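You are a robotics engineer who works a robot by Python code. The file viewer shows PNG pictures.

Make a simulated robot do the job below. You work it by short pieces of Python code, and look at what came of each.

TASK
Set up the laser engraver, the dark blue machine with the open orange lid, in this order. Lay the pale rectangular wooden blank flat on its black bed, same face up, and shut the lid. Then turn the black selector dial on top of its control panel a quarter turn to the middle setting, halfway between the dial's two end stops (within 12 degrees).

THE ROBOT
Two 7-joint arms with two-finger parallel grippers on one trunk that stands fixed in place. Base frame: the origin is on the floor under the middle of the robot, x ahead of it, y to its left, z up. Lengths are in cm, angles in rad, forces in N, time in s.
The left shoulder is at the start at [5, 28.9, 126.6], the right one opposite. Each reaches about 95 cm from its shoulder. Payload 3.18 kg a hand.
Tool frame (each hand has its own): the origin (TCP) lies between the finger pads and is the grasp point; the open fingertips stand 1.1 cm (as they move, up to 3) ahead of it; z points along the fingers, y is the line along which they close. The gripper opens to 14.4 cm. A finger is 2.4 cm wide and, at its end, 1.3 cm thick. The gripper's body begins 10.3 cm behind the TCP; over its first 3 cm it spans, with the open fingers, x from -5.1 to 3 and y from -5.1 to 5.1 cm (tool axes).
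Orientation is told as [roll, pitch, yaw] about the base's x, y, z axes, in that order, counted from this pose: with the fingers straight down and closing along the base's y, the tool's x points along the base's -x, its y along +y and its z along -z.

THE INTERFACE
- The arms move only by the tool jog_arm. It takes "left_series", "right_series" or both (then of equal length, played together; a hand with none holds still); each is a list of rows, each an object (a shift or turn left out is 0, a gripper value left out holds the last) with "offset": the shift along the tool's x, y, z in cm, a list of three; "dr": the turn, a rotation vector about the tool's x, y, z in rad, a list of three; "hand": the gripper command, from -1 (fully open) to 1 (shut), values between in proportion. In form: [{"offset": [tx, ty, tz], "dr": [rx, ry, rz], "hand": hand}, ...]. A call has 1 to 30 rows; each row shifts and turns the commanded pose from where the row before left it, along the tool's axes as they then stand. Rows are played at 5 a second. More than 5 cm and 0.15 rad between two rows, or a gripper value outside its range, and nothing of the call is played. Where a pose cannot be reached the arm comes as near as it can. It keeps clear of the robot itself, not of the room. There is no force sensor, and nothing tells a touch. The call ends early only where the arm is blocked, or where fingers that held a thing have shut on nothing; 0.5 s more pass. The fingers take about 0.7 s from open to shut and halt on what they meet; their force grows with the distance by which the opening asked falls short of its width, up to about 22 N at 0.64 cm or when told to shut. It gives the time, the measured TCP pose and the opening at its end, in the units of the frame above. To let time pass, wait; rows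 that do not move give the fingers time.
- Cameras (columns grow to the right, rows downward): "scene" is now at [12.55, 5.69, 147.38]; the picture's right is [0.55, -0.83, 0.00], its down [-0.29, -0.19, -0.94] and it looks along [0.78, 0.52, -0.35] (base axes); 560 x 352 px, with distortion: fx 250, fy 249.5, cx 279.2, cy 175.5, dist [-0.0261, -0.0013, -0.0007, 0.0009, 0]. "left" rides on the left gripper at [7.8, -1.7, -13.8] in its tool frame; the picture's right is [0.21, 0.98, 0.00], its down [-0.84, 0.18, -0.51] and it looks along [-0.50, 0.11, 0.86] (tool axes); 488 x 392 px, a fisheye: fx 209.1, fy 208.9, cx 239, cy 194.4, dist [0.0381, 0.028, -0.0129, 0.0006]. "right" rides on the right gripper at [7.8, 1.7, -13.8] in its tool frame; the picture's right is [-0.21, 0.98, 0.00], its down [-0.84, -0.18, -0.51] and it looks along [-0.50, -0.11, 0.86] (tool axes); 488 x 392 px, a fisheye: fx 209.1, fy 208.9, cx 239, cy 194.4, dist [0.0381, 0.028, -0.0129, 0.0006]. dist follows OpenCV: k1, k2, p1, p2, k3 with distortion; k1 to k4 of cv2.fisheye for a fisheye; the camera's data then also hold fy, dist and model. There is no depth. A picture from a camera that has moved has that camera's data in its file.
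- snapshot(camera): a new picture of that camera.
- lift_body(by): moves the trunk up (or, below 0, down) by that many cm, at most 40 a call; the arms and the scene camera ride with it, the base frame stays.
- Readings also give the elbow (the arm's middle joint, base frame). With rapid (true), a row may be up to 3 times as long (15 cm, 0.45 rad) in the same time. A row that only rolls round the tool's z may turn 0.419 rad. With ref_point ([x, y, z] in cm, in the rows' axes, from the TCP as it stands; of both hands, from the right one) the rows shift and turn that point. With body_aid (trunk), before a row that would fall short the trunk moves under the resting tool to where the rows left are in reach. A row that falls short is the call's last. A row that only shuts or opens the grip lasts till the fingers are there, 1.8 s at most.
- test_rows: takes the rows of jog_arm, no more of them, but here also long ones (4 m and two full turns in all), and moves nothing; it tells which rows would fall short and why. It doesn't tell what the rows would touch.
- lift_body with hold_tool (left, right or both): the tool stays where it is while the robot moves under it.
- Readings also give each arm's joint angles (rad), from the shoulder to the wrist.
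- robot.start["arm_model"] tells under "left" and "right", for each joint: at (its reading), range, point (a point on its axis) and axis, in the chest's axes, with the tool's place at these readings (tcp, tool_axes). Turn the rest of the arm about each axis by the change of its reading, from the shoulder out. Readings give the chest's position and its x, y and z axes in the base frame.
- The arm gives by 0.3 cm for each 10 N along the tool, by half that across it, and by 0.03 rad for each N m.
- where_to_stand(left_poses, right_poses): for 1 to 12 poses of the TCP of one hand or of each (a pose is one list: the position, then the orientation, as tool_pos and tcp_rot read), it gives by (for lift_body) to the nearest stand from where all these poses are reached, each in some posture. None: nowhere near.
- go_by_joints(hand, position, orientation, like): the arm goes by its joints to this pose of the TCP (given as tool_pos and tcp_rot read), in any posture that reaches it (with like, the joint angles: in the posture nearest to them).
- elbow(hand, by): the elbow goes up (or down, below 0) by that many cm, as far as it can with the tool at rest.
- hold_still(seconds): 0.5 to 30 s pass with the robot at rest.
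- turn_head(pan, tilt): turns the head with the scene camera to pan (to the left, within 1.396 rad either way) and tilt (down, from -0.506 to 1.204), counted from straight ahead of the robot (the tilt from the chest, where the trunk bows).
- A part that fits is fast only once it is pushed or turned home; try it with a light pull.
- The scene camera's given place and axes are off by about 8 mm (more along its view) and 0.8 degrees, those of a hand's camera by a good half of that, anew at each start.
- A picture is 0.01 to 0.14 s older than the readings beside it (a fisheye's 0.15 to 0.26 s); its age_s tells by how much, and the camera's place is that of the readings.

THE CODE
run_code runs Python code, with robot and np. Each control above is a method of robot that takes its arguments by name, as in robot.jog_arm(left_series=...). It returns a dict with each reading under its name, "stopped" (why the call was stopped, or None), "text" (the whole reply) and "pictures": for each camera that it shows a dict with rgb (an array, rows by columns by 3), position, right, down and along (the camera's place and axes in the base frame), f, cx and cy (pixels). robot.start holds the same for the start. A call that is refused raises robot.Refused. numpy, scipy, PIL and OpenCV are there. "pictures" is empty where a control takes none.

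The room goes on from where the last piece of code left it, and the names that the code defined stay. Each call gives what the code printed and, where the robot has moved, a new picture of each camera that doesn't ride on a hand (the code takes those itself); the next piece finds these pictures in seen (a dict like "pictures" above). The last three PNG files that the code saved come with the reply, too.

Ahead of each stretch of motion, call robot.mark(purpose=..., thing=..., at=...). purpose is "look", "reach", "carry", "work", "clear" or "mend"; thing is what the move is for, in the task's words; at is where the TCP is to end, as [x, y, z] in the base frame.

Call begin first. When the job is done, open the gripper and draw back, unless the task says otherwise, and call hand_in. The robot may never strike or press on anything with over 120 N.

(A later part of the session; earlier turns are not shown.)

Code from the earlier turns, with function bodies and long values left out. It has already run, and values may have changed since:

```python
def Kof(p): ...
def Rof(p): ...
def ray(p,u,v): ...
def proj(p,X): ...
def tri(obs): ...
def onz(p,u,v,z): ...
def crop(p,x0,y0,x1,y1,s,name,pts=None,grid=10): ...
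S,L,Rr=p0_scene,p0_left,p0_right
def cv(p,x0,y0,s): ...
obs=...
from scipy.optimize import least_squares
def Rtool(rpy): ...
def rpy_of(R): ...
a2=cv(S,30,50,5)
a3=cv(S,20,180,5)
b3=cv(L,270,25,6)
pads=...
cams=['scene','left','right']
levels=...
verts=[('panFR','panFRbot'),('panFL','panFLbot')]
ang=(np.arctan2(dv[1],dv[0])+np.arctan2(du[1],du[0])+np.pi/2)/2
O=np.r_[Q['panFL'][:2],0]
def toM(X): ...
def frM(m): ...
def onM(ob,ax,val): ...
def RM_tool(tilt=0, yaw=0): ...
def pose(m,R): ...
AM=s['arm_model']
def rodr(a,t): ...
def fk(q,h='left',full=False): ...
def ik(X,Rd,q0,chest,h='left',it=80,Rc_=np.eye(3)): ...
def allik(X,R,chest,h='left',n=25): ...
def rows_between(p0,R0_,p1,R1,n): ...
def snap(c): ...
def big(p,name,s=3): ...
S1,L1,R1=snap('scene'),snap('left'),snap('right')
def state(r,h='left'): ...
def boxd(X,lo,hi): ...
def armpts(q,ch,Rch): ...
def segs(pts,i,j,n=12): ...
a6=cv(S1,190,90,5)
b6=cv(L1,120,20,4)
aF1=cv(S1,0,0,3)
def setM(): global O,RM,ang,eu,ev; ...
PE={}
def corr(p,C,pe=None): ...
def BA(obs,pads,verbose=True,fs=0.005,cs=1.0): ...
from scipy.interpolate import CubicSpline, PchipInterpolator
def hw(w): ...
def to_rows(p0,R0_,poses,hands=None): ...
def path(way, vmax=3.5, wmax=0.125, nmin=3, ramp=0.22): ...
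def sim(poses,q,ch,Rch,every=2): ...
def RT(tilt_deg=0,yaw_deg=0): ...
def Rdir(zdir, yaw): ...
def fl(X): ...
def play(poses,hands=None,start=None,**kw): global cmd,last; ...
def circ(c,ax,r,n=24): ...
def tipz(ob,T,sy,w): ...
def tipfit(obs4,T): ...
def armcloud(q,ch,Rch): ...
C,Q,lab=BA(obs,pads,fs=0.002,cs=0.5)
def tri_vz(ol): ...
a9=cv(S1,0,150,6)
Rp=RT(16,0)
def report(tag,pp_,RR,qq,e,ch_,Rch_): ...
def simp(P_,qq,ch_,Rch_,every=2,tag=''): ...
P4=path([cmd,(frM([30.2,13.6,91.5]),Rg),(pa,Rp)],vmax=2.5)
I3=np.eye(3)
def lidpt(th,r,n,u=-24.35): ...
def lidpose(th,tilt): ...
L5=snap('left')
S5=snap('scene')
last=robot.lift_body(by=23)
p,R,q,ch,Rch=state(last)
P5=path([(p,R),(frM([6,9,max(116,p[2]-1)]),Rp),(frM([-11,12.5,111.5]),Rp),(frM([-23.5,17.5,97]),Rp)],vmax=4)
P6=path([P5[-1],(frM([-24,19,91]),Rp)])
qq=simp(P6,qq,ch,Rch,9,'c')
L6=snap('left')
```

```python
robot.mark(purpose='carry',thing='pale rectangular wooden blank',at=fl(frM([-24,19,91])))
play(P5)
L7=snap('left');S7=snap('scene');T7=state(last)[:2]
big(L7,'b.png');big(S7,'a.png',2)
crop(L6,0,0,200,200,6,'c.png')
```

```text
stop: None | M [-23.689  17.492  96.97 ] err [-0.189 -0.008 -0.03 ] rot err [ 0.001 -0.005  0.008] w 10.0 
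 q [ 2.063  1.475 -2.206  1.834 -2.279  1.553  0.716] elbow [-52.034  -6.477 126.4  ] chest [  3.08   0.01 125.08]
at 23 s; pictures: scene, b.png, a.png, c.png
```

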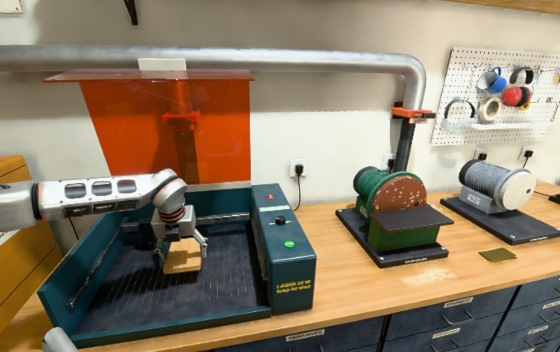

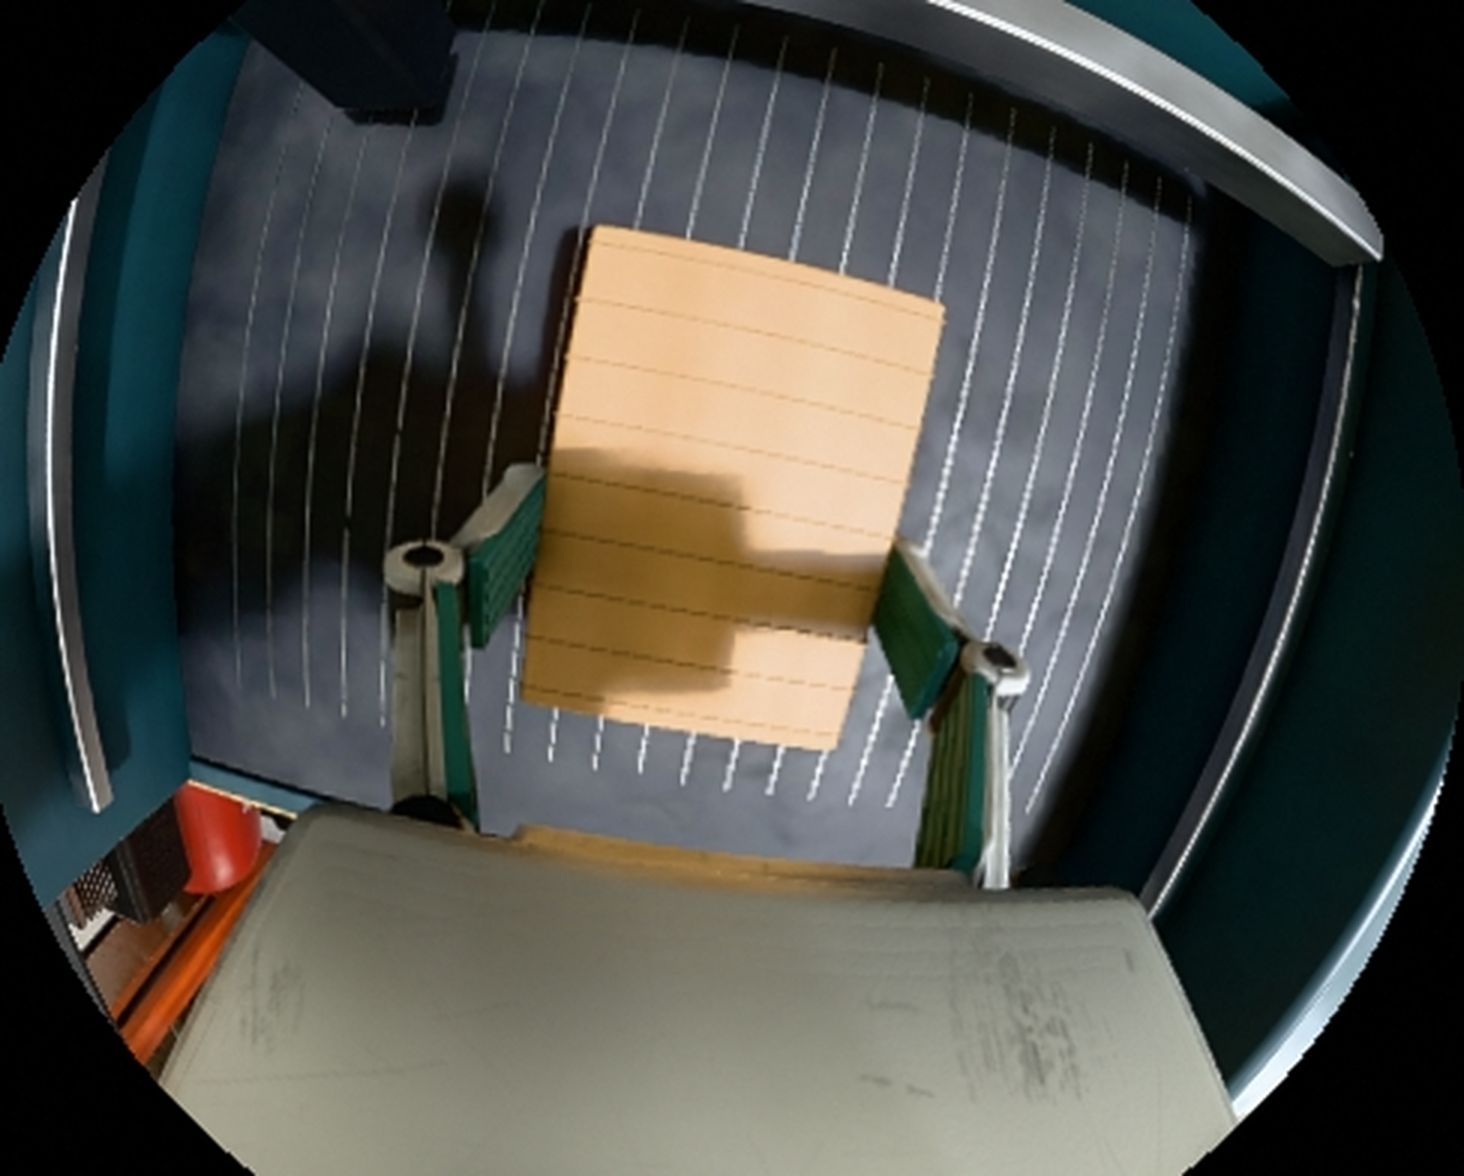

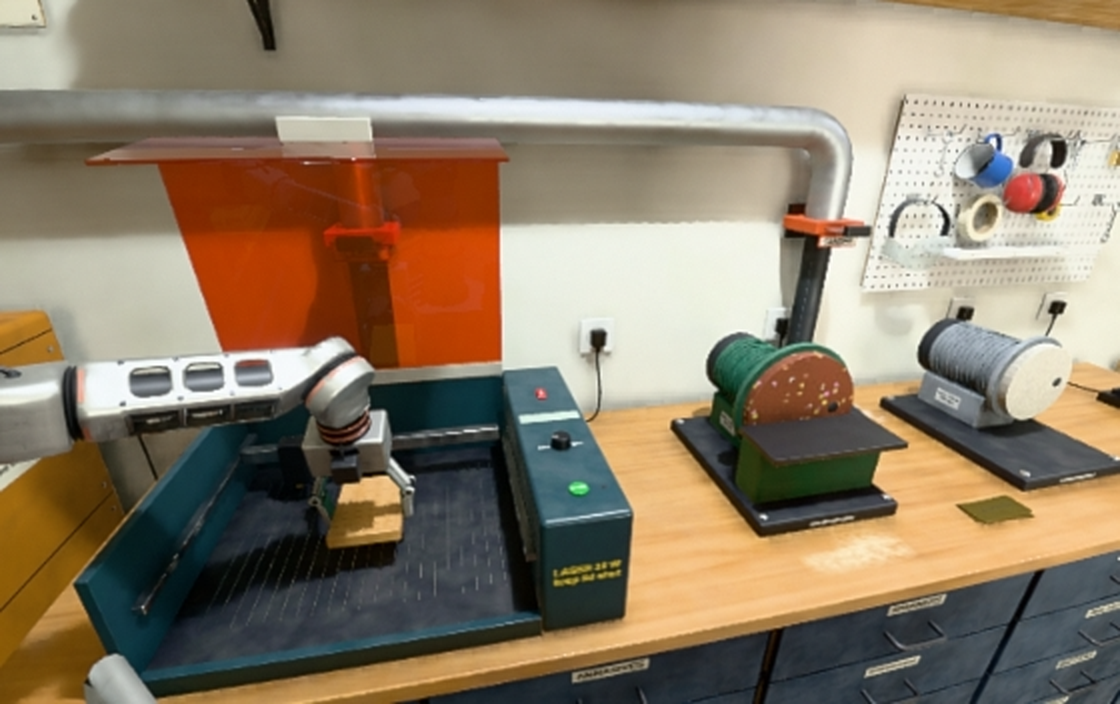

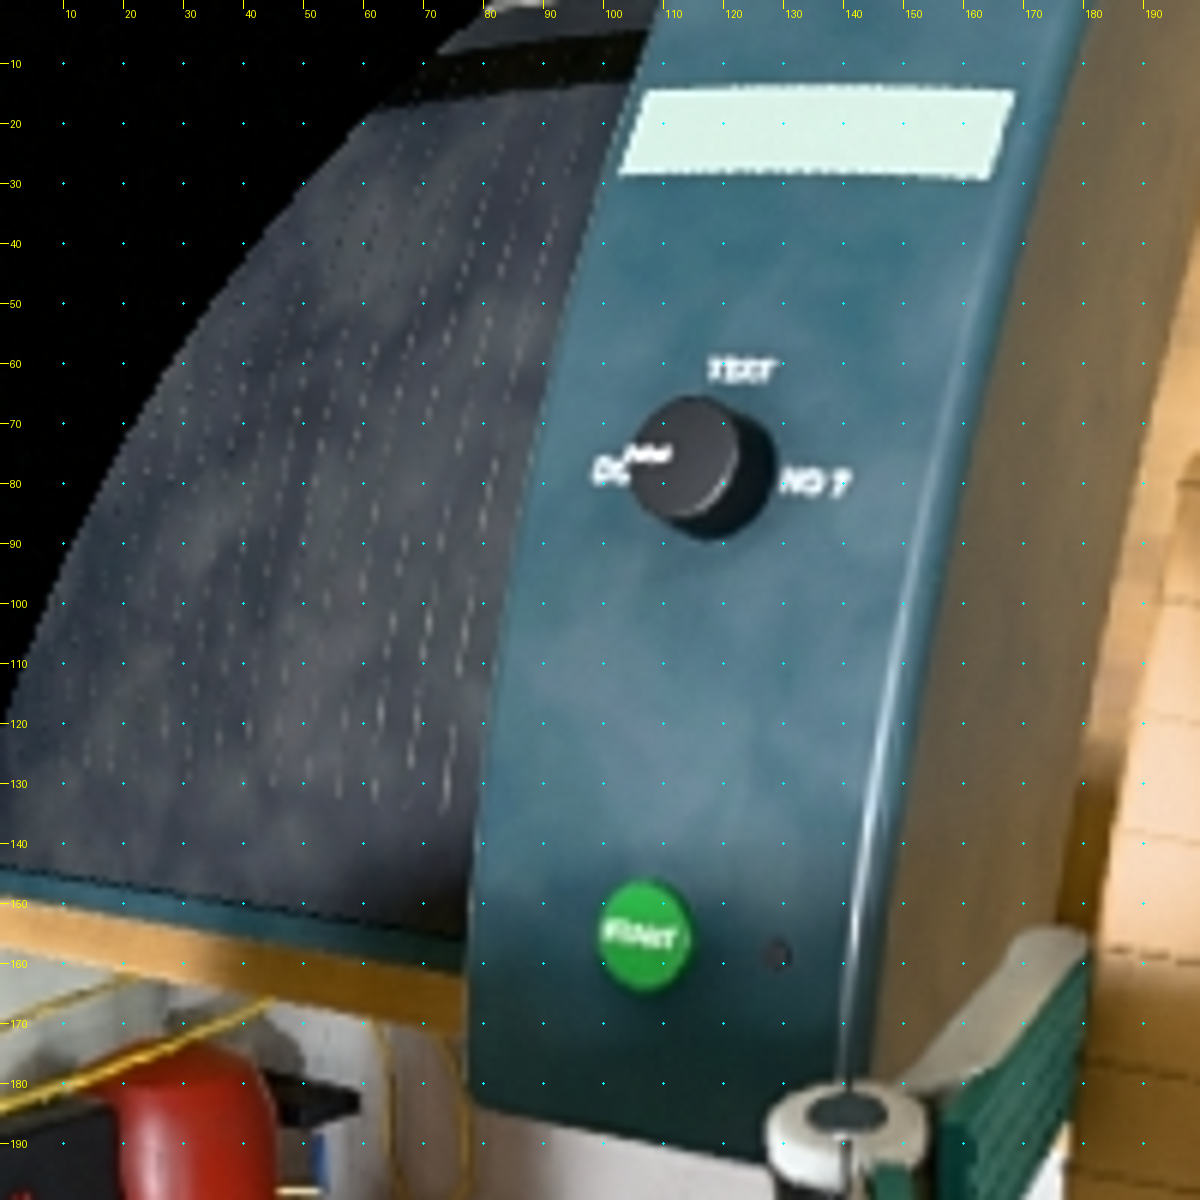

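```python
bF7=cv(L7,0,0,3);bF6=cv(L6,0,0,3);b10=cv(L6,0,0,6)
for z in[88,88.5,89]:
    print(z,'L7',[onM(bF7(*x),2,z)[:2].round(2).tolist() for x in[(240,695),(344,717),(507,751),(596,769),(726,791),(851,805),(889,807),(1027,813)]])
    print('  S1',[onM(a9(*x),2,z)[:2].round(2).tolist() for x in[(306,716),(524,693),(801,661),(1001,636),(1196,610)]])
    print('  L1',[onM(b6(*x),2,z)[:2].round(2).tolist() for x in[(805,465),(836,444),(918,388)]],'L6',[onM(b10(*x),2,z)[:2].round(2).tolist() for x in[(446,808),(376,802)]],'L',[onM(b3(*x),2,z)[:2].round(2).tolist() for x in[(482,350),(329,434),(146,542)]])
```

```text
88 L7 [[-45.1, 4.95], [-38.86, 5.2], [-30.51, 5.22], [-26.28, 5.08], [-20.12, 4.88], [-13.85, 4.8], [-11.83, 4.86], [-3.47, 4.94]]
  S1 [[-31.02, 6.81], [-24.78, 6.76], [-16.63, 6.78], [-10.52, 6.86], [-4.31, 7.01]]
  L1 [[-10.87, 6.17], [-12.97, 6.15], [-19.08, 6.09]] L6 [[-15.18, 5.92], [-19.16, 5.84]] L [[-44.69, 6.52], [-32.55, 6.6], [-18.6, 6.9]]
88.5 L7 [[-44.7, 5.28], [-38.58, 5.52], [-30.4, 5.54], [-26.26, 5.41], [-20.22, 5.21], [-14.08, 5.13], [-12.09, 5.19], [-3.91, 5.26]]
  S1 [[-30.51, 6.15], [-24.37, 6.1], [-16.34, 6.13], [-10.32, 6.21], [-4.2, 6.35]]
  L1 [[-10.58, 6.12], [-12.65, 6.1], [-18.67, 6.03]] L6 [[-14.76, 5.96], [-18.7, 5.88]] L [[-44.45, 6.38], [-32.39, 6.47], [-18.53, 6.77]]
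89 L7 [[-44.29, 5.6], [-38.3, 5.84], [-30.28, 5.87], [-26.23, 5.73], [-20.32, 5.53], [-14.3, 5.46], [-12.36, 5.52], [-4.34, 5.59]]
  S1 [[-30.0, 5.5], [-23.95, 5.45], [-16.04, 5.47], [-10.11, 5.55], [-4.1, 5.69]]
  L1 [[-10.28, 6.06], [-12.32, 6.05], [-18.26, 5.98]] L6 [[-14.34, 6.0], [-18.24, 5.92]] L [[-44.22, 6.25], [-32.23, 6.33], [-18.46, 6.63]]
at 23 s; pictures: none, as the robot has not moved
```

```python
pl=frM([-24,19,91.2])
P6=path([cmd,(frM([-23.9,18.8,92.8]),Rp),(pl,Rp)],vmax=1.8)
play(P6,start=cmd)
L8=snap('left');S8=snap('scene')
crop(L8,110,40,380,290,4,'b.png',grid=20);crop(S8,130,220,250,310,8,'a.png',grid=20)
```

```text
stop: None | M [-24.147  18.961  91.65 ] err [-0.147 -0.039  0.45 ] rot err [-0.003 -0.002  0.006] w 10.0 
 q [ 1.89   1.433 -2.176  1.749 -2.234  1.367  0.785] elbow [-50.977  -5.441 125.3  ] chest [  2.98   0.04 124.84]
at 25 s; pictures: scene, b.png, a.png
```

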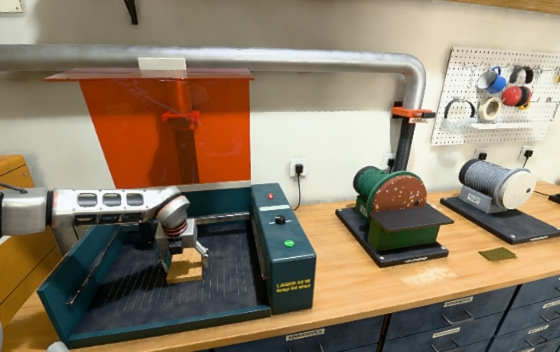

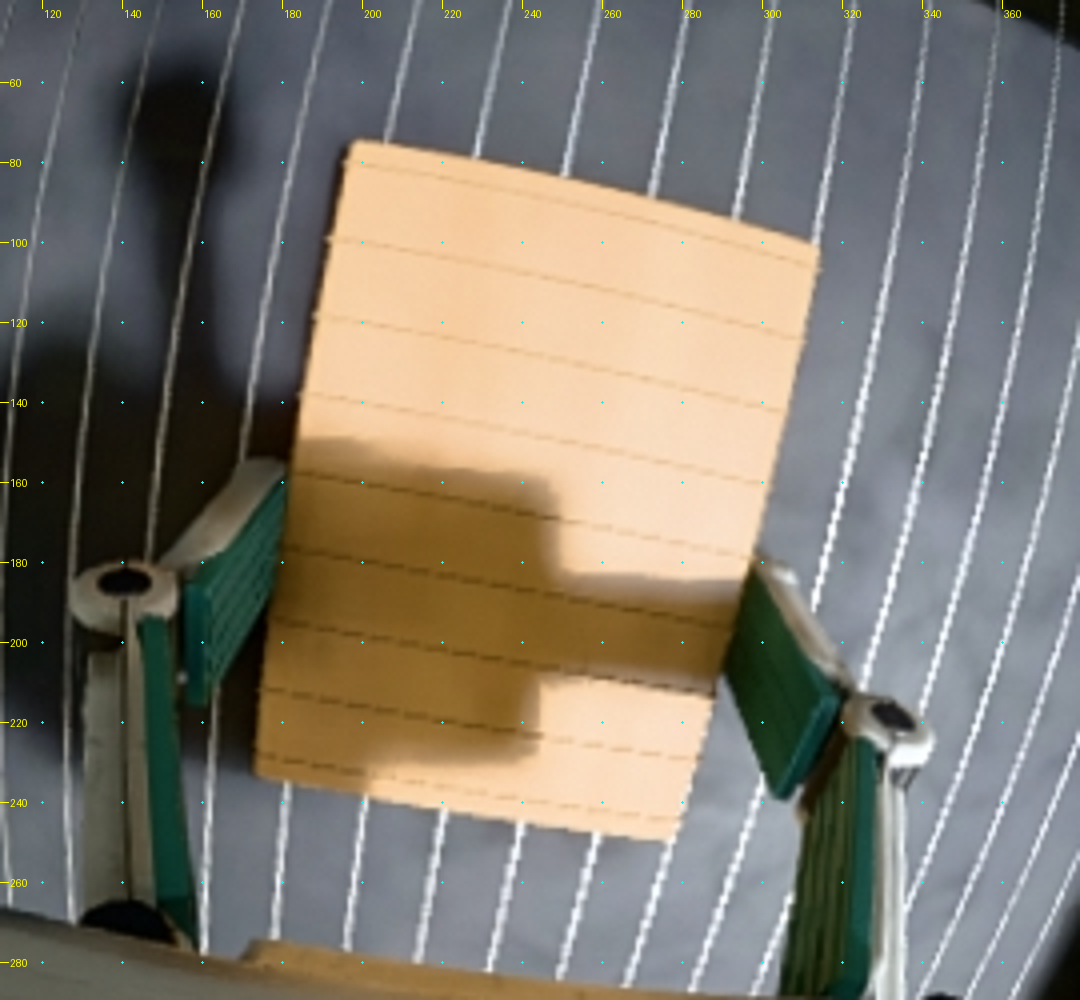

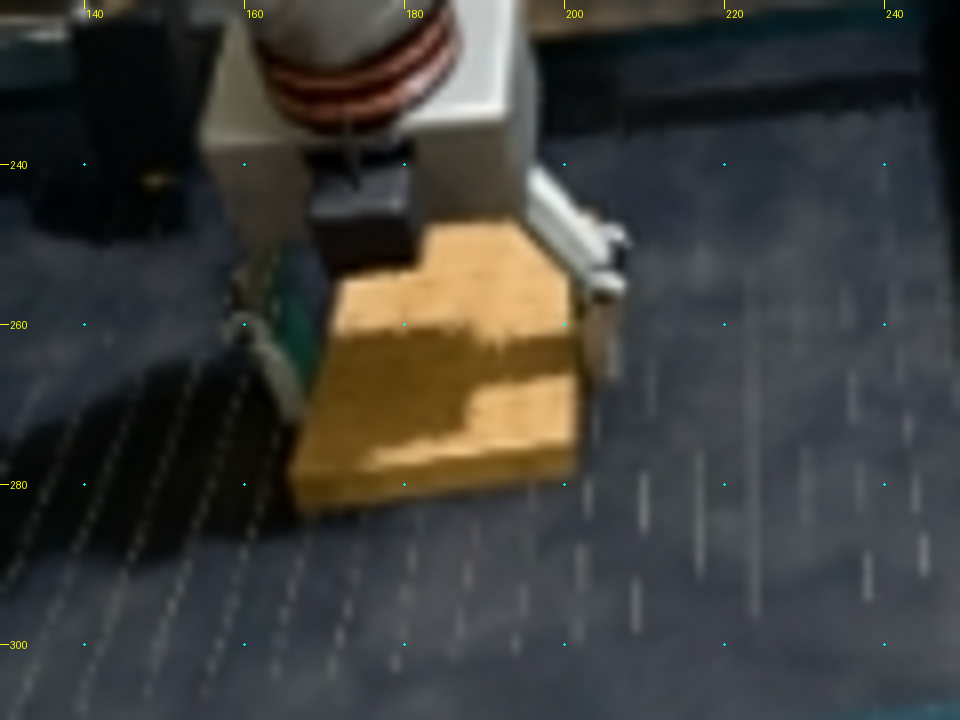

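```python
for k,v in {'green':[b10(643,935)],'led':[b10(777,954)],'dialtop':[b10(684,457)],'screw1':[bF6(925,451)],'screw2':[bF6(997,50)],'screw4':[bF6(1353,586)],'screw3':[bF6(1168,527)],'sandtabFL':[bF6(998,468)],'sandtabFR':[bF6(1277,556)],'st1':[bF6(1014,803)],'st2':[bF6(1100,778)]}.items(): obs[k]=obs[k]+v
obs['line0']=[a3(408,690),b3(482,350),bF7(240,695)];obs['lineN']=[a9(1196,610),bF7(1027,813)]
import inspect
ZK={'panFRbot':86.35,'blankFL':87.6,'blankBR':87.6,'line0':89.4,'lineN':89.4}
def BA(obs,pads,fs=0.002,cs=0.5):
    keys=list(obs);ki={k:i for i,k in enumerate(keys)}; X0=np.array([Q[k] if k in Q else tri([(corr(o[0],C),)+o[1:] for o in obs[k]])[0] for k in keys])
    pics={}
    for k in keys:
        for p,u,v in obs[k]: pics.setdefault(id(p),(p,[],[]));pics[id(p)][1].append(ki[k]);pics[id(p)][2].append((u,v))
    ids=list(pics);n0=30+6*len(ids)
    def un(x): return {c:x[9*i:9*i+9] for i,c in enumerate(cams)},x[27:30],dict(zip(ids,x[30:n0].reshape(-1,6))),x[n0:].reshape(-1,3)
    def f(x,lab=None):
        C,pp,pe,X=un(x); r=[]; cc={}
        for i in ids:
            p,kk,uv=pics[i];cc[i]=corr(p,C,pe[i]);e=proj(cc[i],X[kk])-uv;r.append(e.ravel()/0.5);r.append(pe[i]/[.15,.15,.2,.003,.003,.003]/(3 if p is L1 or p is R1 else 1))
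            if lab is not None:
                for k_,e_ in zip(kk,e): lab.setdefault(keys[k_],[]).append(round(float(np.hypot(*e_)),1))
        for (p,u,v),(t,R),sx,sy,w in pads:
            Xp=t+R@np.array([sx*(1.15+pp[0]),sy*(w/2+pp[1]),1.1+pp[2]]); e=proj(corr(p,C,np.zeros(6)) if p['cam']!='scene' else cc[id(p)],Xp)[0]-[u,v]; r.append(e/1.2)
        r.append(pp/0.1)
        r.append(C['scene']/[.5,.5,.8,.01,.01,.01,fs,cs,cs])
        for h in('left','right'): r.append(C[h]/[.3,.3,.45,.006,.006,.006,fs,cs,cs])
        for g in levels:
            z=np.array([X[ki[k]][2] for k in g if k in ki]); r.append((z-z.mean())/0.15)
        for k1,k2 in verts: r.append((X[ki[k1]]-X[ki[k2]])[:2]/0.15)
        r.append([(X[ki[k]][2]-1)/2 for k in['st1','st2','tleg']]);r.append([(X[ki[k]][2]-z)/0.15 for k,z in ZK.items()])
        return np.concatenate(r)
    x0=np.r_[np.concatenate([C[c_] for c_ in cams]),np.zeros(3),np.concatenate([PE.get(i,np.zeros(6)) for i in ids]),X0.ravel()]
    sol=least_squares(f,x0,loss='soft_l1',f_scale=2,x_scale='jac',max_nfev=20)
    lab={};f(sol.x,lab);Cn,pp,pe,X=un(sol.x);PE.update(pe);Qn=dict(zip(keys,X))
    for c_ in cams: print(c_,Cn[c_][:3],np.degrees(Cn[c_][3:6]),Cn[c_][6:])
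    print(pp,sol.cost)
    return Cn,Qn,lab
C,Q,lab=BA(obs,pads);setM();print(np.degrees(ang),O)
for k in ['green','led','dialtop','panFR','panFL','panBR','panBL','hingeL','hingeR','wallFLo','hTL','hTR','hBL','hBR','lipR','line0','lineN','plug1','plug2']: print(k,Q[k],toM(Q[k]),lab[k])
aF=cv(S,0,0,3)
print('shelf/wall',onM(aF(1300,11),1,60),onM(aF(1670,53),1,60),'bracket',onM(aF(408,88),1,60),'pipe',onM(aF(800,152),1,54))
crop(S,380,0,560,60,7,'a.png');crop(S,100,0,200,100,8,'b.png')
```

```text
scene [ 0.994 -0.028 -0.343] [-1.167  0.799 -0.216] [-0.001 -0.149 -0.251]
left [ 0.227 -0.082 -0.533] [-0.385  0.087  0.349] [-0.001  0.645 -0.443]
right [-0.009 -0.26  -0.327] [-0.424 -0.038 -0.355] [ 0.001  0.111 -0.543]
[-0.     0.069  0.02 ] 293.50547788792346
45.060042758872925 [52.497 32.156  0.   ]
green [ 60.053  31.769 105.298] [  5.622   5.064 105.298] [0.1, 0.4, 0.3, 0.3, 0.4, 0.5]
led [ 62.526  29.321 104.936] [  9.101   5.078 104.936] [0.1, 0.4, 0.3, 0.3, 0.2, 0.2]
dialtop [ 67.931  39.564 106.481] [  5.693  16.146 106.481] [0.1, 0.2, 0.5, 0.2]
panFR [ 60.61   24.14  104.629] [ 11.405   0.057 104.629] [0.2, 0.1, 0.3]
panFL [ 52.497  32.156 104.559] [  0.      0.    104.559] [0.3, 0.2, 0.2]
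panBR [ 93.432  56.898 104.604] [ 11.499  46.429 104.604] [0.3, 0.2, 0.2]
panBL [ 85.269  64.818 104.658] [  0.126  46.27  104.658] [0.3, 0.5, 0.9]
hingeL [ 48.409  96.306 108.565] [-48.207  42.522 108.565] [0.4, 0.3]
hingeR [ 82.301  62.528 108.658] [ -0.357  42.552 108.658] [0.1, 0.5, 0.2, 0.3, 0.3]
wallFLo [ 17.148  67.187 104.511] [-49.766  -0.172 104.511] [0.1, 0.2]
hTL [ 52.794  75.322 150.643] [-30.28   30.765 150.643] [0.2, 0.1]
hTR [ 61.424  67.046 150.591] [-18.326  31.003 150.591] [0.3, 0.2]
hBL [ 53.044  75.642 147.777] [-30.329  31.168 147.777] [0.1, 0.1]
hBR [ 61.7    67.328 147.776] [-18.33   31.398 147.776] [0.1, 0.1]
lipR [ 66.238  46.8   145.318] [ -0.617  20.072 145.318] [0.3, 0.2]
line0 [25.83  67.484 89.468] [-43.831   6.171  89.468] [0.1, 0.2, 0.1]
lineN [53.671 39.194 89.285] [-4.14   5.812 89.285] [0.2, 0.2]
plug1 [109.993  56.129 106.201] [ 23.764  57.583 106.201] [0.2, 0.2, 0.0]
plug2 [ 39.869 126.902  94.89 ] [-75.864  58.146  94.89 ] [0.0, 0.0]
shelf/wall [ 81.189  60.    178.14 ] [155.616  60.    178.556] bracket [-37.352  60.    163.278] pipe [  8.172  54.    156.817]
at 25 s; pictures: a.png, b.png
```

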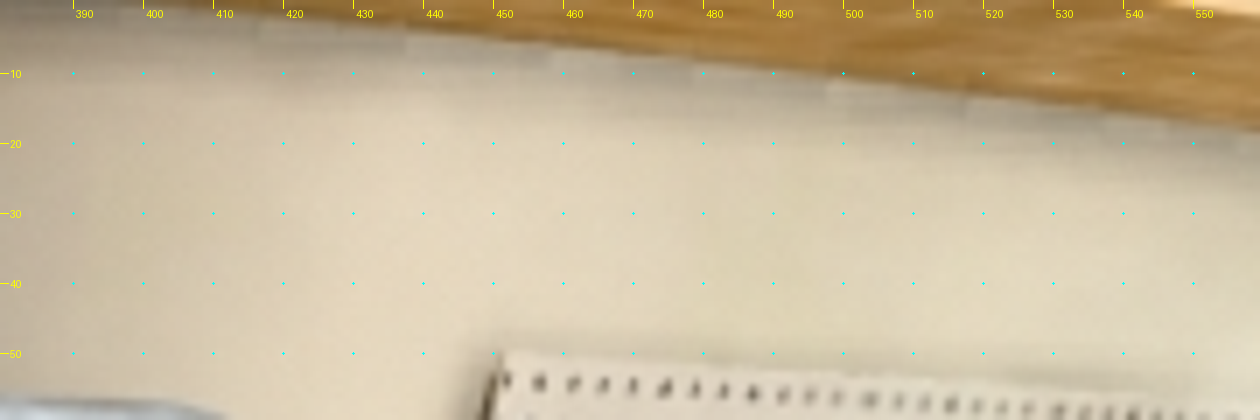

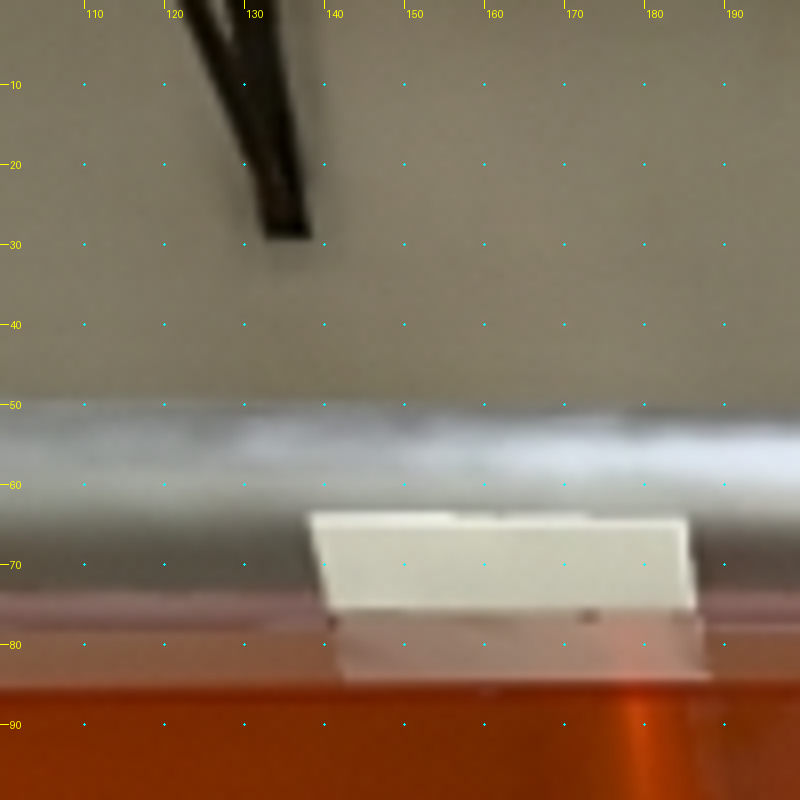

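```python
print({k:v for k,v in lab.items() if max(v)>1.5})
p,R,q,ch,Rch=state(last)
t0=47
def tiltof(th): return float(PchipInterpolator([-5,0,10,25,45,80],[6,8,13,24,38,t0])(th))
g=lidpose(80,t0);pre=(g[0]-7*g[1][:,2],g[1])
wA=(frM([-24,16.5,99]),RT(19))
P7a=path([cmd,(cmd[0]+[0,0,2.5],cmd[1]),wA],vmax=3)
P7=path([wA,(frM([-24.2,12,126]),RT(36)),(frM([-24.3,13.5,148]),RT(t0)),(frM([-24.3,19,155]),RT(t0)),pre],vmax=4.6)
P8=[lidpose(th,tiltof(th)) for th in np.linspace(80,0,17)]
qq=simp(P7a+P7+P8,q,ch,Rch,3)
print(len(P7),robot.test_rows(left_series=to_rows(*cmd,P7a[-1:]+P7[1::2]+P7[-1:]+P8))['text'])
```

```text
{'screw3': [0.4, 0.6, 0.6, 0.3, 1.2, 2.4], 'st1': [0.1, 0.9, 0.5, 22.4, 0.1], 'st2': [0.7, 0.6, 1.1, 28.1]}
0 [-23.9  19.2  91.9] 0.0 [ 1.89  1.44 -2.17  1.76 -2.24  1.38  0.79] el [-51.  -5. 126.] wr [-24.  12. 116.] pan 24.5 lw 13.8 lid 22.5 tip 17.4
3 [-24.   17.   98.5] 0.0 [ 2.03  1.52 -2.12  1.91 -2.37  1.62  0.73] el [-54.  -7. 125.] wr [-24.   9. 122.] pan 27.1 lw 15.3 lid 19.8 tip 17.5
6 [-24.   15.7 101.8] 0.0 [ 2.09  1.56 -2.08  2.   -2.44  1.75  0.7 ] el [-55.  -8. 125.] wr [-24.   7. 125.] pan 28.5 lw 15.8 lid 18.4 tip 17.5
9 [-24.1  13.  113.9] 0.0 [ 2.25  1.57 -1.91  2.14 -2.62  2.15  0.52] el [-55.  -8. 126.] wr [-24.   1. 136.] pan 35.3 lw 18.0 lid 16.2 tip 18.3
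12 [-24.2  12.  127. ] 0.0 [ 2.43  1.46 -1.78  2.1  -2.83  2.53  0.22] el [-53.  -7. 130.] wr [-24.  -3. 147.] pan 44.4 lw 19.9 lid 18.3 tip 25.3
15 [-24.3  12.6 140.2] 0.0 [ 2.8   1.25 -1.97  1.87 -2.84  2.61  0.04] el [-51.  -8. 138.] wr [-24.  -4. 159.] pan 46.4 lw 26.8 lid 19.7 tip 35.9
18 [-24.3  15.7 152.7] 0.0 [ 2.83  1.01 -1.95  1.46 -2.81  2.53 -0.14] el [-46. -10. 145.] wr [-24.  -3. 170.] pan 47.1 lw 31.9 lid 20.8 tip 47.3
21 [-24.3  25.1 154.9] 0.0 [ 2.64  0.89 -1.83  1.03 -2.75  2.26 -0.21] el [-41.  -8. 147.] wr [-24.   7. 172.] pan 45.7 lw 32.6 lid 17.4 tip 49.3
24 [-24.3  27.1 148.9] 0.0 [ 2.55  1.02 -1.79  1.2  -2.76  2.21 -0.09] el [-43.  -6. 142.] wr [-24.   9. 166.] pan 45.1 lw 29.8 lid 13.1 tip 43.8
27 [-24.4  16.4 143.4] 0.0 [ 2.73  1.18 -1.91  1.69 -2.84  2.53 -0.03] el [-49.  -7. 140.] wr [-24.  -1. 162.] pan 46.2 lw 27.7 lid 18.3 tip 38.8
30 [-24.3   7.5 135.3] 0.0 [ 2.85  1.31 -2.02  2.05 -2.84  2.77  0.07] el [-52.  -8. 136.] wr [-24.  -8. 155.] pan 46.5 lw 25.5 lid 21.0 tip 31.8
33 [-24.3   1.1 125.2] 0.0 [ 2.74  1.45 -1.98  2.29 -2.74  2.82  0.25] el [-54.  -8. 131.] wr [-24. -11. 147.] pan 45.9 lw 21.2 lid 22.8 tip 24.1
36 [-24.3  -2.5 113.8] 0.0 [ 2.51  1.6  -1.99  2.44 -2.48  2.51  0.59] el [-56.  -9. 125.] wr [-24. -10. 138.] pan 37.9 lw 17.9 lid 25.4 tip 18.7
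39 [-24.3  -3.  101.7] 0.0 [ 2.36  1.72 -2.24  2.43 -2.43  2.13  0.79] el [-57. -11. 121.] wr [-24.  -6. 127.] pan 30.0 lw 14.4 lid 27.1 tip 17.9
18 every row is in reach
at 25 s; pictures: scene
```

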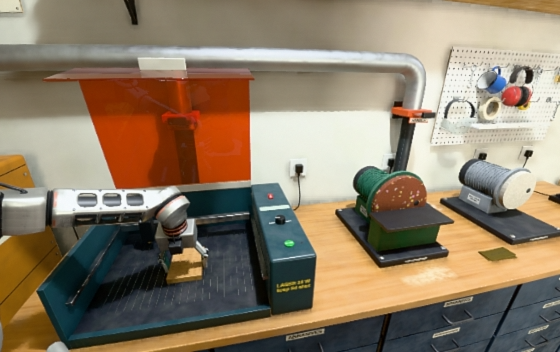

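```python
obs['st1']=obs['st1'][:-1];obs['st2']=obs['st2'][:-1]
robot.mark(purpose='clear',thing='pale rectangular wooden blank',at=fl(wA[0]))
if play([cmd]+P7a,[hw(12.2)]+[-1]*len(P7a),start=cmd):
    robot.mark(purpose='reach',thing='orange lid (its handle)',at=fl(g[0]))
    play(P7)
L9=snap('left');S9=snap('scene');T9=state(last)[:2]
pts=[Q[k] for k in['hTL','hTR','hBL','hBR','lipR','hingeL','hingeR','panFL','panFR','green','dialtop','red','wallFLo','plug1','plug2']]
crop(corr(L9,C),0,0,488,392,3,'b.png',pts,grid=0);crop(corr(S9,C),30,0,290,120,5,'a.png',pts);crop(corr(L9,C),140,90,340,240,7,'c.png',pts)
```

```text
stop: None | M [-24.209  16.704  99.08 ] err [-0.209  0.204  0.08 ] rot err [-0.    -0.004  0.004] w 14.35 
 q [ 2.005  1.534 -2.073  1.929 -2.388  1.653  0.716] elbow [-53.656  -7.214 125.43 ] chest [  3.03  -0.09 124.77]
stop: None | M [-23.824  25.705 154.99 ] err [ 0.526 -0.14   0.076] rot err [-0.001 -0.002 -0.001] w 14.35 
 q [ 2.663  0.871 -1.92   1.012 -2.648  2.185 -0.152] elbow [-40.385  -8.565 147.37 ] chest [  3.03   0.   125.1 ]
at 31 s; pictures: scene, b.png, a.png, c.png
```

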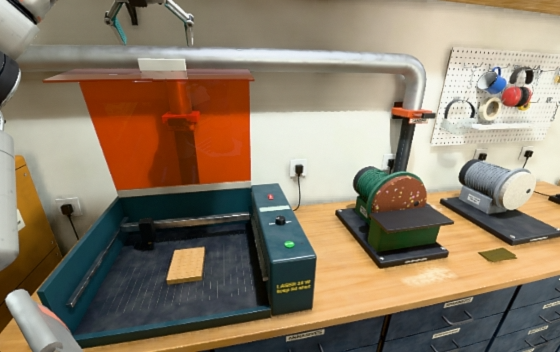

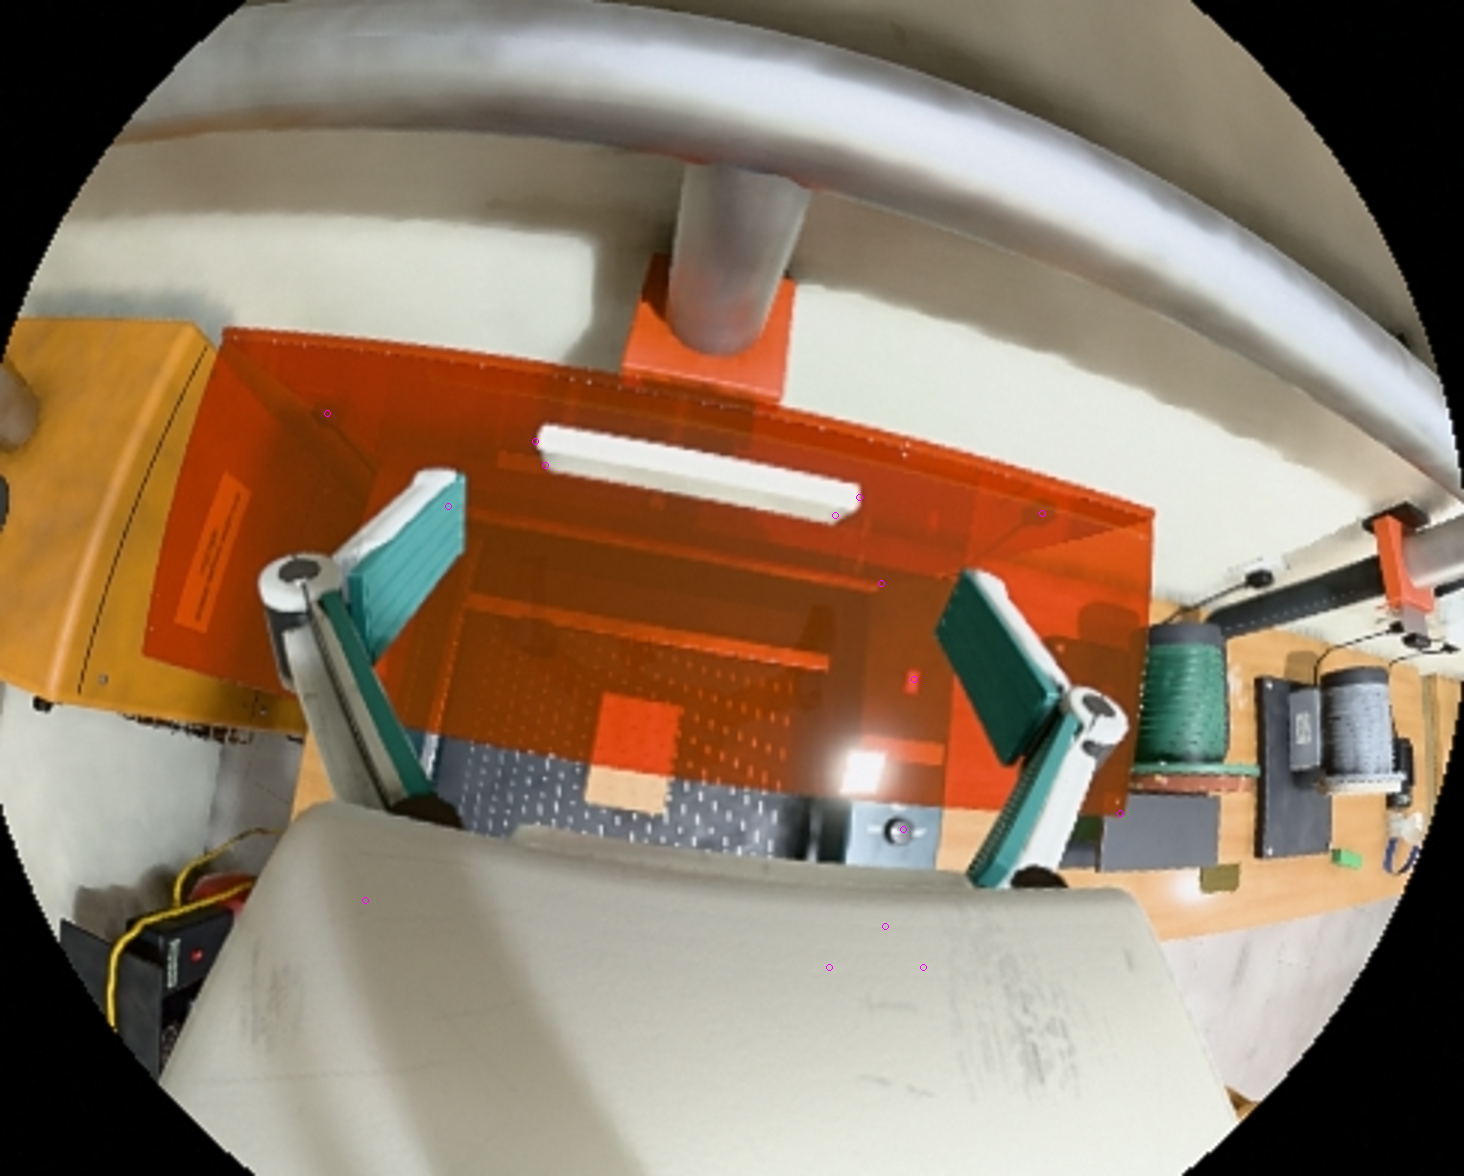

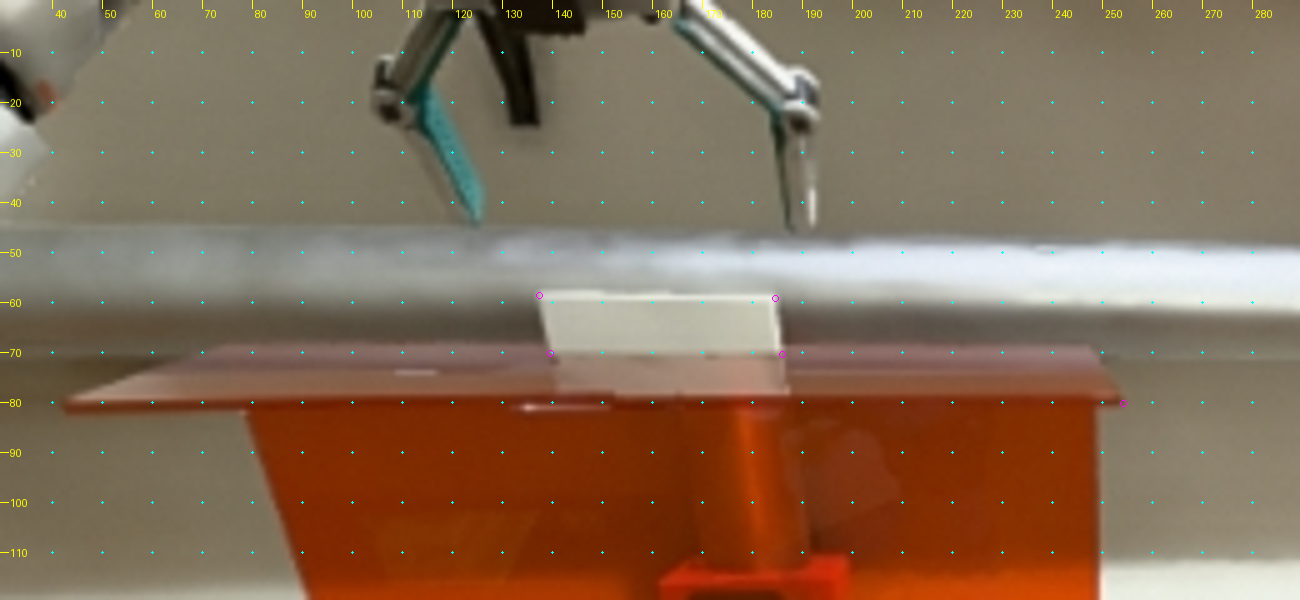

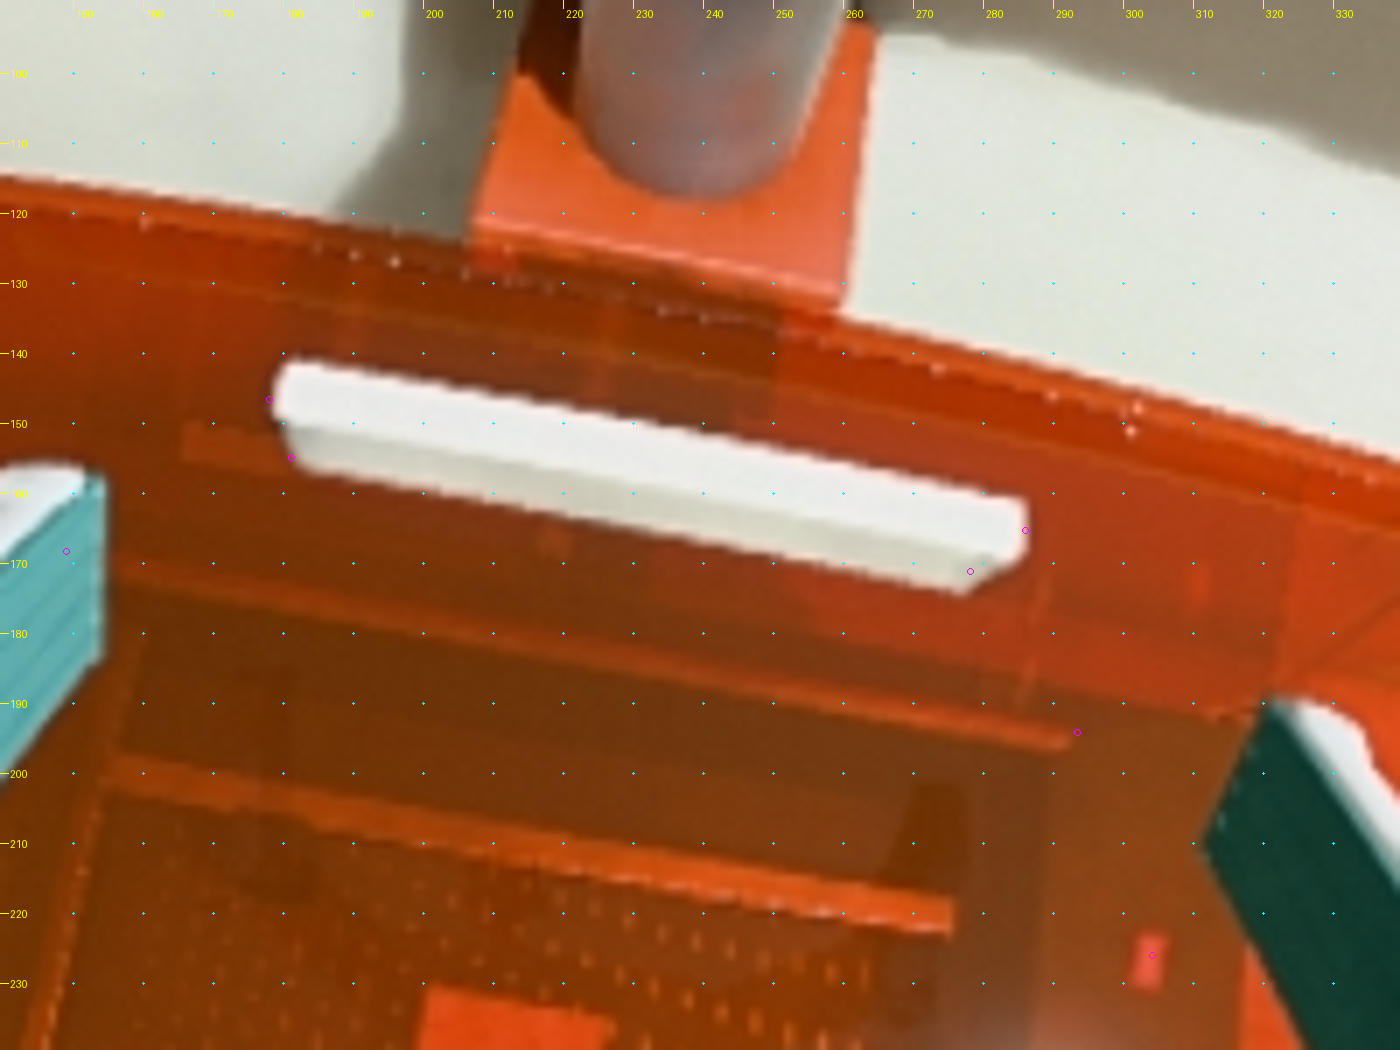

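```python
b11=cv(L9,140,90,7);bF9=cv(L9,0,0,3);a11=cv(S9,30,0,5)
for k,v in {'hTL':[b11(271,413)],'hTR':[b11(1029,549)],'hBL':[b11(296,467)],'hBR':[b11(964,596)],'lipR':[bF9(1121,817)],'red':[b11(1148,962)],'dialtop':[bF9(901,831)],'screw4':[bF9(1260,851)],'screw5':[bF9(1268,684)]}.items(): obs[k]=obs[k]+v
obs['lipL']=[a2(73,187),bF9(142,656),a11(62,404)]
obs['topL']=[a2(237,120),bF9(223,327)];obs['topR']=[a2(1092,121),bF9(1156,511)]
levels+= [['lipL','lipR'],['topL','topR']]
pads2=pads+[(a11(480,227),T9,-1,-1,14.4),(a11(790,232),T9,-1,1,14.4)]
C,Q,lab=BA(obs,pads2);setM();print(np.degrees(ang),O)
for k in ['green','led','dialtop','panFR','panFL','panBR','panBL','hingeL','hingeR','wallFLo','hTL','hTR','hBL','hBR','lipR','lipL','topL','topR']: print(k,Q[k],toM(Q[k]),lab[k])
zt=(Q['hTL'][2]+Q['hTR'][2])/2
print('handle back',onM(b11(287,359),2,zt+.15),onM(b11(1029,498),2,zt+.15))
print('hinge strip low',onM(a2(1105,702),0,-0.5),onM(a3(497,105),0,-48.1),onM(a6(130,212),0,-0.5))
print('strip lower edge',tri_vz([a2(800,730),a3(800,80),a6(60,213),aF1(300,408),b3(640,980),b3(700,943),b6(1250,1207)]))
print('strip upper edge',tri_vz([a2(800,693),a3(800,43),a6(60,160),aF1(300,375),b3(640,1010),b3(700,975),b6(1280,1252)]))
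print(PE[id(L9)],toM(T9[0]))
```

```text
scene [ 1.095 -0.043 -0.326] [-1.187  0.729 -0.201] [-0.001 -0.1   -0.241]
left [ 0.173  0.021 -0.454] [-0.281 -0.021  0.205] [-0.003 -0.252  0.245]
right [-0.012 -0.238 -0.295] [-0.444 -0.047 -0.317] [ 0.     0.066 -0.248]
[-0.005  0.056  0.008] 67.18621507820117
45.13378613404649 [52.487 32.158  0.   ]
green [ 60.065  31.757 105.297] [  5.653   5.061 105.297] [0.1, 0.3, 0.2, 0.3, 0.4, 0.2]
led [ 62.541  29.308 104.935] [  9.137   5.072 104.935] [0.2, 0.5, 0.4, 0.3, 0.2, 0.2]
dialtop [ 67.871  39.526 106.523] [  5.706  16.074 106.523] [0.1, 0.1, 0.4, 0.1, 0.2]
panFR [ 60.605  24.138 104.648] [ 11.411   0.042 104.648] [0.2, 0.2, 0.3]
panFL [ 52.487  32.158 104.579] [  0.      0.    104.579] [0.2, 0.2, 0.1]
panBR [ 93.378  56.935 104.616] [ 11.503  46.407 104.616] [0.3, 0.2, 0.1]
panBL [ 85.199  64.846 104.676] [  0.125  46.244 104.676] [0.4, 0.4, 0.8]
hingeL [ 48.303  96.3   108.567] [-48.215  42.509 108.567] [0.3, 0.3]
hingeR [ 82.261  62.553 108.612] [ -0.34   42.547 108.612] [0.2, 0.5, 0.3, 0.2, 0.3]
wallFLo [ 17.098  67.136 104.581] [-49.758  -0.175 104.581] [0.1, 0.2]
hTL [ 52.661  75.093 150.69 ] [-30.165  30.553 150.69 ] [0.2, 0.3, 0.1]
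hTR [ 61.249  66.797 150.65 ] [-18.226  30.731 150.65 ] [0.3, 0.3, 0.0]
hBL [ 52.969  75.444 147.825] [-30.195  31.019 147.825] [0.1, 0.2, 0.1]
hBR [ 61.378  67.047 147.818] [-18.311  31.    147.818] [0.4, 0.6, 0.5]
lipR [ 66.193  46.729 145.424] [ -0.565  19.996 145.424] [0.4, 0.5, 0.4]
lipL [ 32.676  80.315 145.512] [-48.013  20.156 145.512] [0.2, 0.2, 0.1]
topL [ 43.642  91.271 148.48 ] [-47.97   35.656 148.48 ] [0.1, 0.1]
topR [ 77.248  57.741 148.494] [ -0.498  35.599 148.494] [0.4, 0.2]
handle back [-30.132  31.443 150.82 ] [-18.332  31.537 150.82 ]
hinge strip low [ -0.5    41.881 106.01 ] [-48.1    42.202 105.811] [ -0.5    48.309 103.967]
strip lower edge (array([ 42.83 , 105.317]), array([ 0.041, -0.261,  0.13 , -0.087, -0.037,  0.068,  0.15 ]))
strip upper edge (array([ 42.09 , 108.573]), array([-0.079, -0.357,  0.048, -0.079,  0.016,  0.013,  0.44 ]))
[-0.039 -0.04  -0.076 -0.002  0.001 -0.   ] [-23.783  25.741 154.99 ]
at 31 s; pictures: none, as the robot has not moved
```

```python
H=np.array([43.25,105.1]);piv=np.array([31.17,149.9]);th0=np.radians(80)
rP=(piv-H)@[-np.cos(th0),np.sin(th0)];nP=(piv-H)@[np.sin(th0),np.cos(th0)];print(rP,nP)
def lidpose(th,tilt,dr=0): 
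    RR=RT(tilt);return lidpt(th,rP+dr,nP,-24.22)-0.65*RR[:,2],RR
g=lidpose(80,t0);print(toM(g[0]),toM(lidpose(0,8)[0]))
p,R,q,ch,Rch=state(last)
robot.mark(purpose='reach',thing='orange lid (its handle)',at=fl(g[0]))
Pg=path([(p,R),(g[0]-3*g[1][:,2],g[1]),g],vmax=2)
play(Pg+[g],[-1]*len(Pg)+[1])
L10=snap('left');S10=snap('scene');T10=state(last)[:2]
pts=[Q[k] for k in['hTL','hTR','hBL','hBR','lipR','lipL','topL','topR']]
crop(corr(S10,C),90,10,230,100,8,'a.png',pts);crop(corr(L10,C),110,90,380,290,5,'c.png',pts,grid=20)
```

```text
46.21705732116345 -4.117039296908987
[-24.22   30.695 150.343] [-24.22   -3.058 101.627]
stop: None | M [-24.358  30.713 150.35 ] err [-0.138  0.019  0.007] rot err [-0.004  0.002  0.001] w 12.03 
 q [ 2.576  0.935 -1.916  1.009 -2.583  2.021 -0.072] elbow [-40.9    -6.732 144.84 ] chest [  3.05  -0.04 125.11]
at 34 s; pictures: scene, a.png, c.png
```

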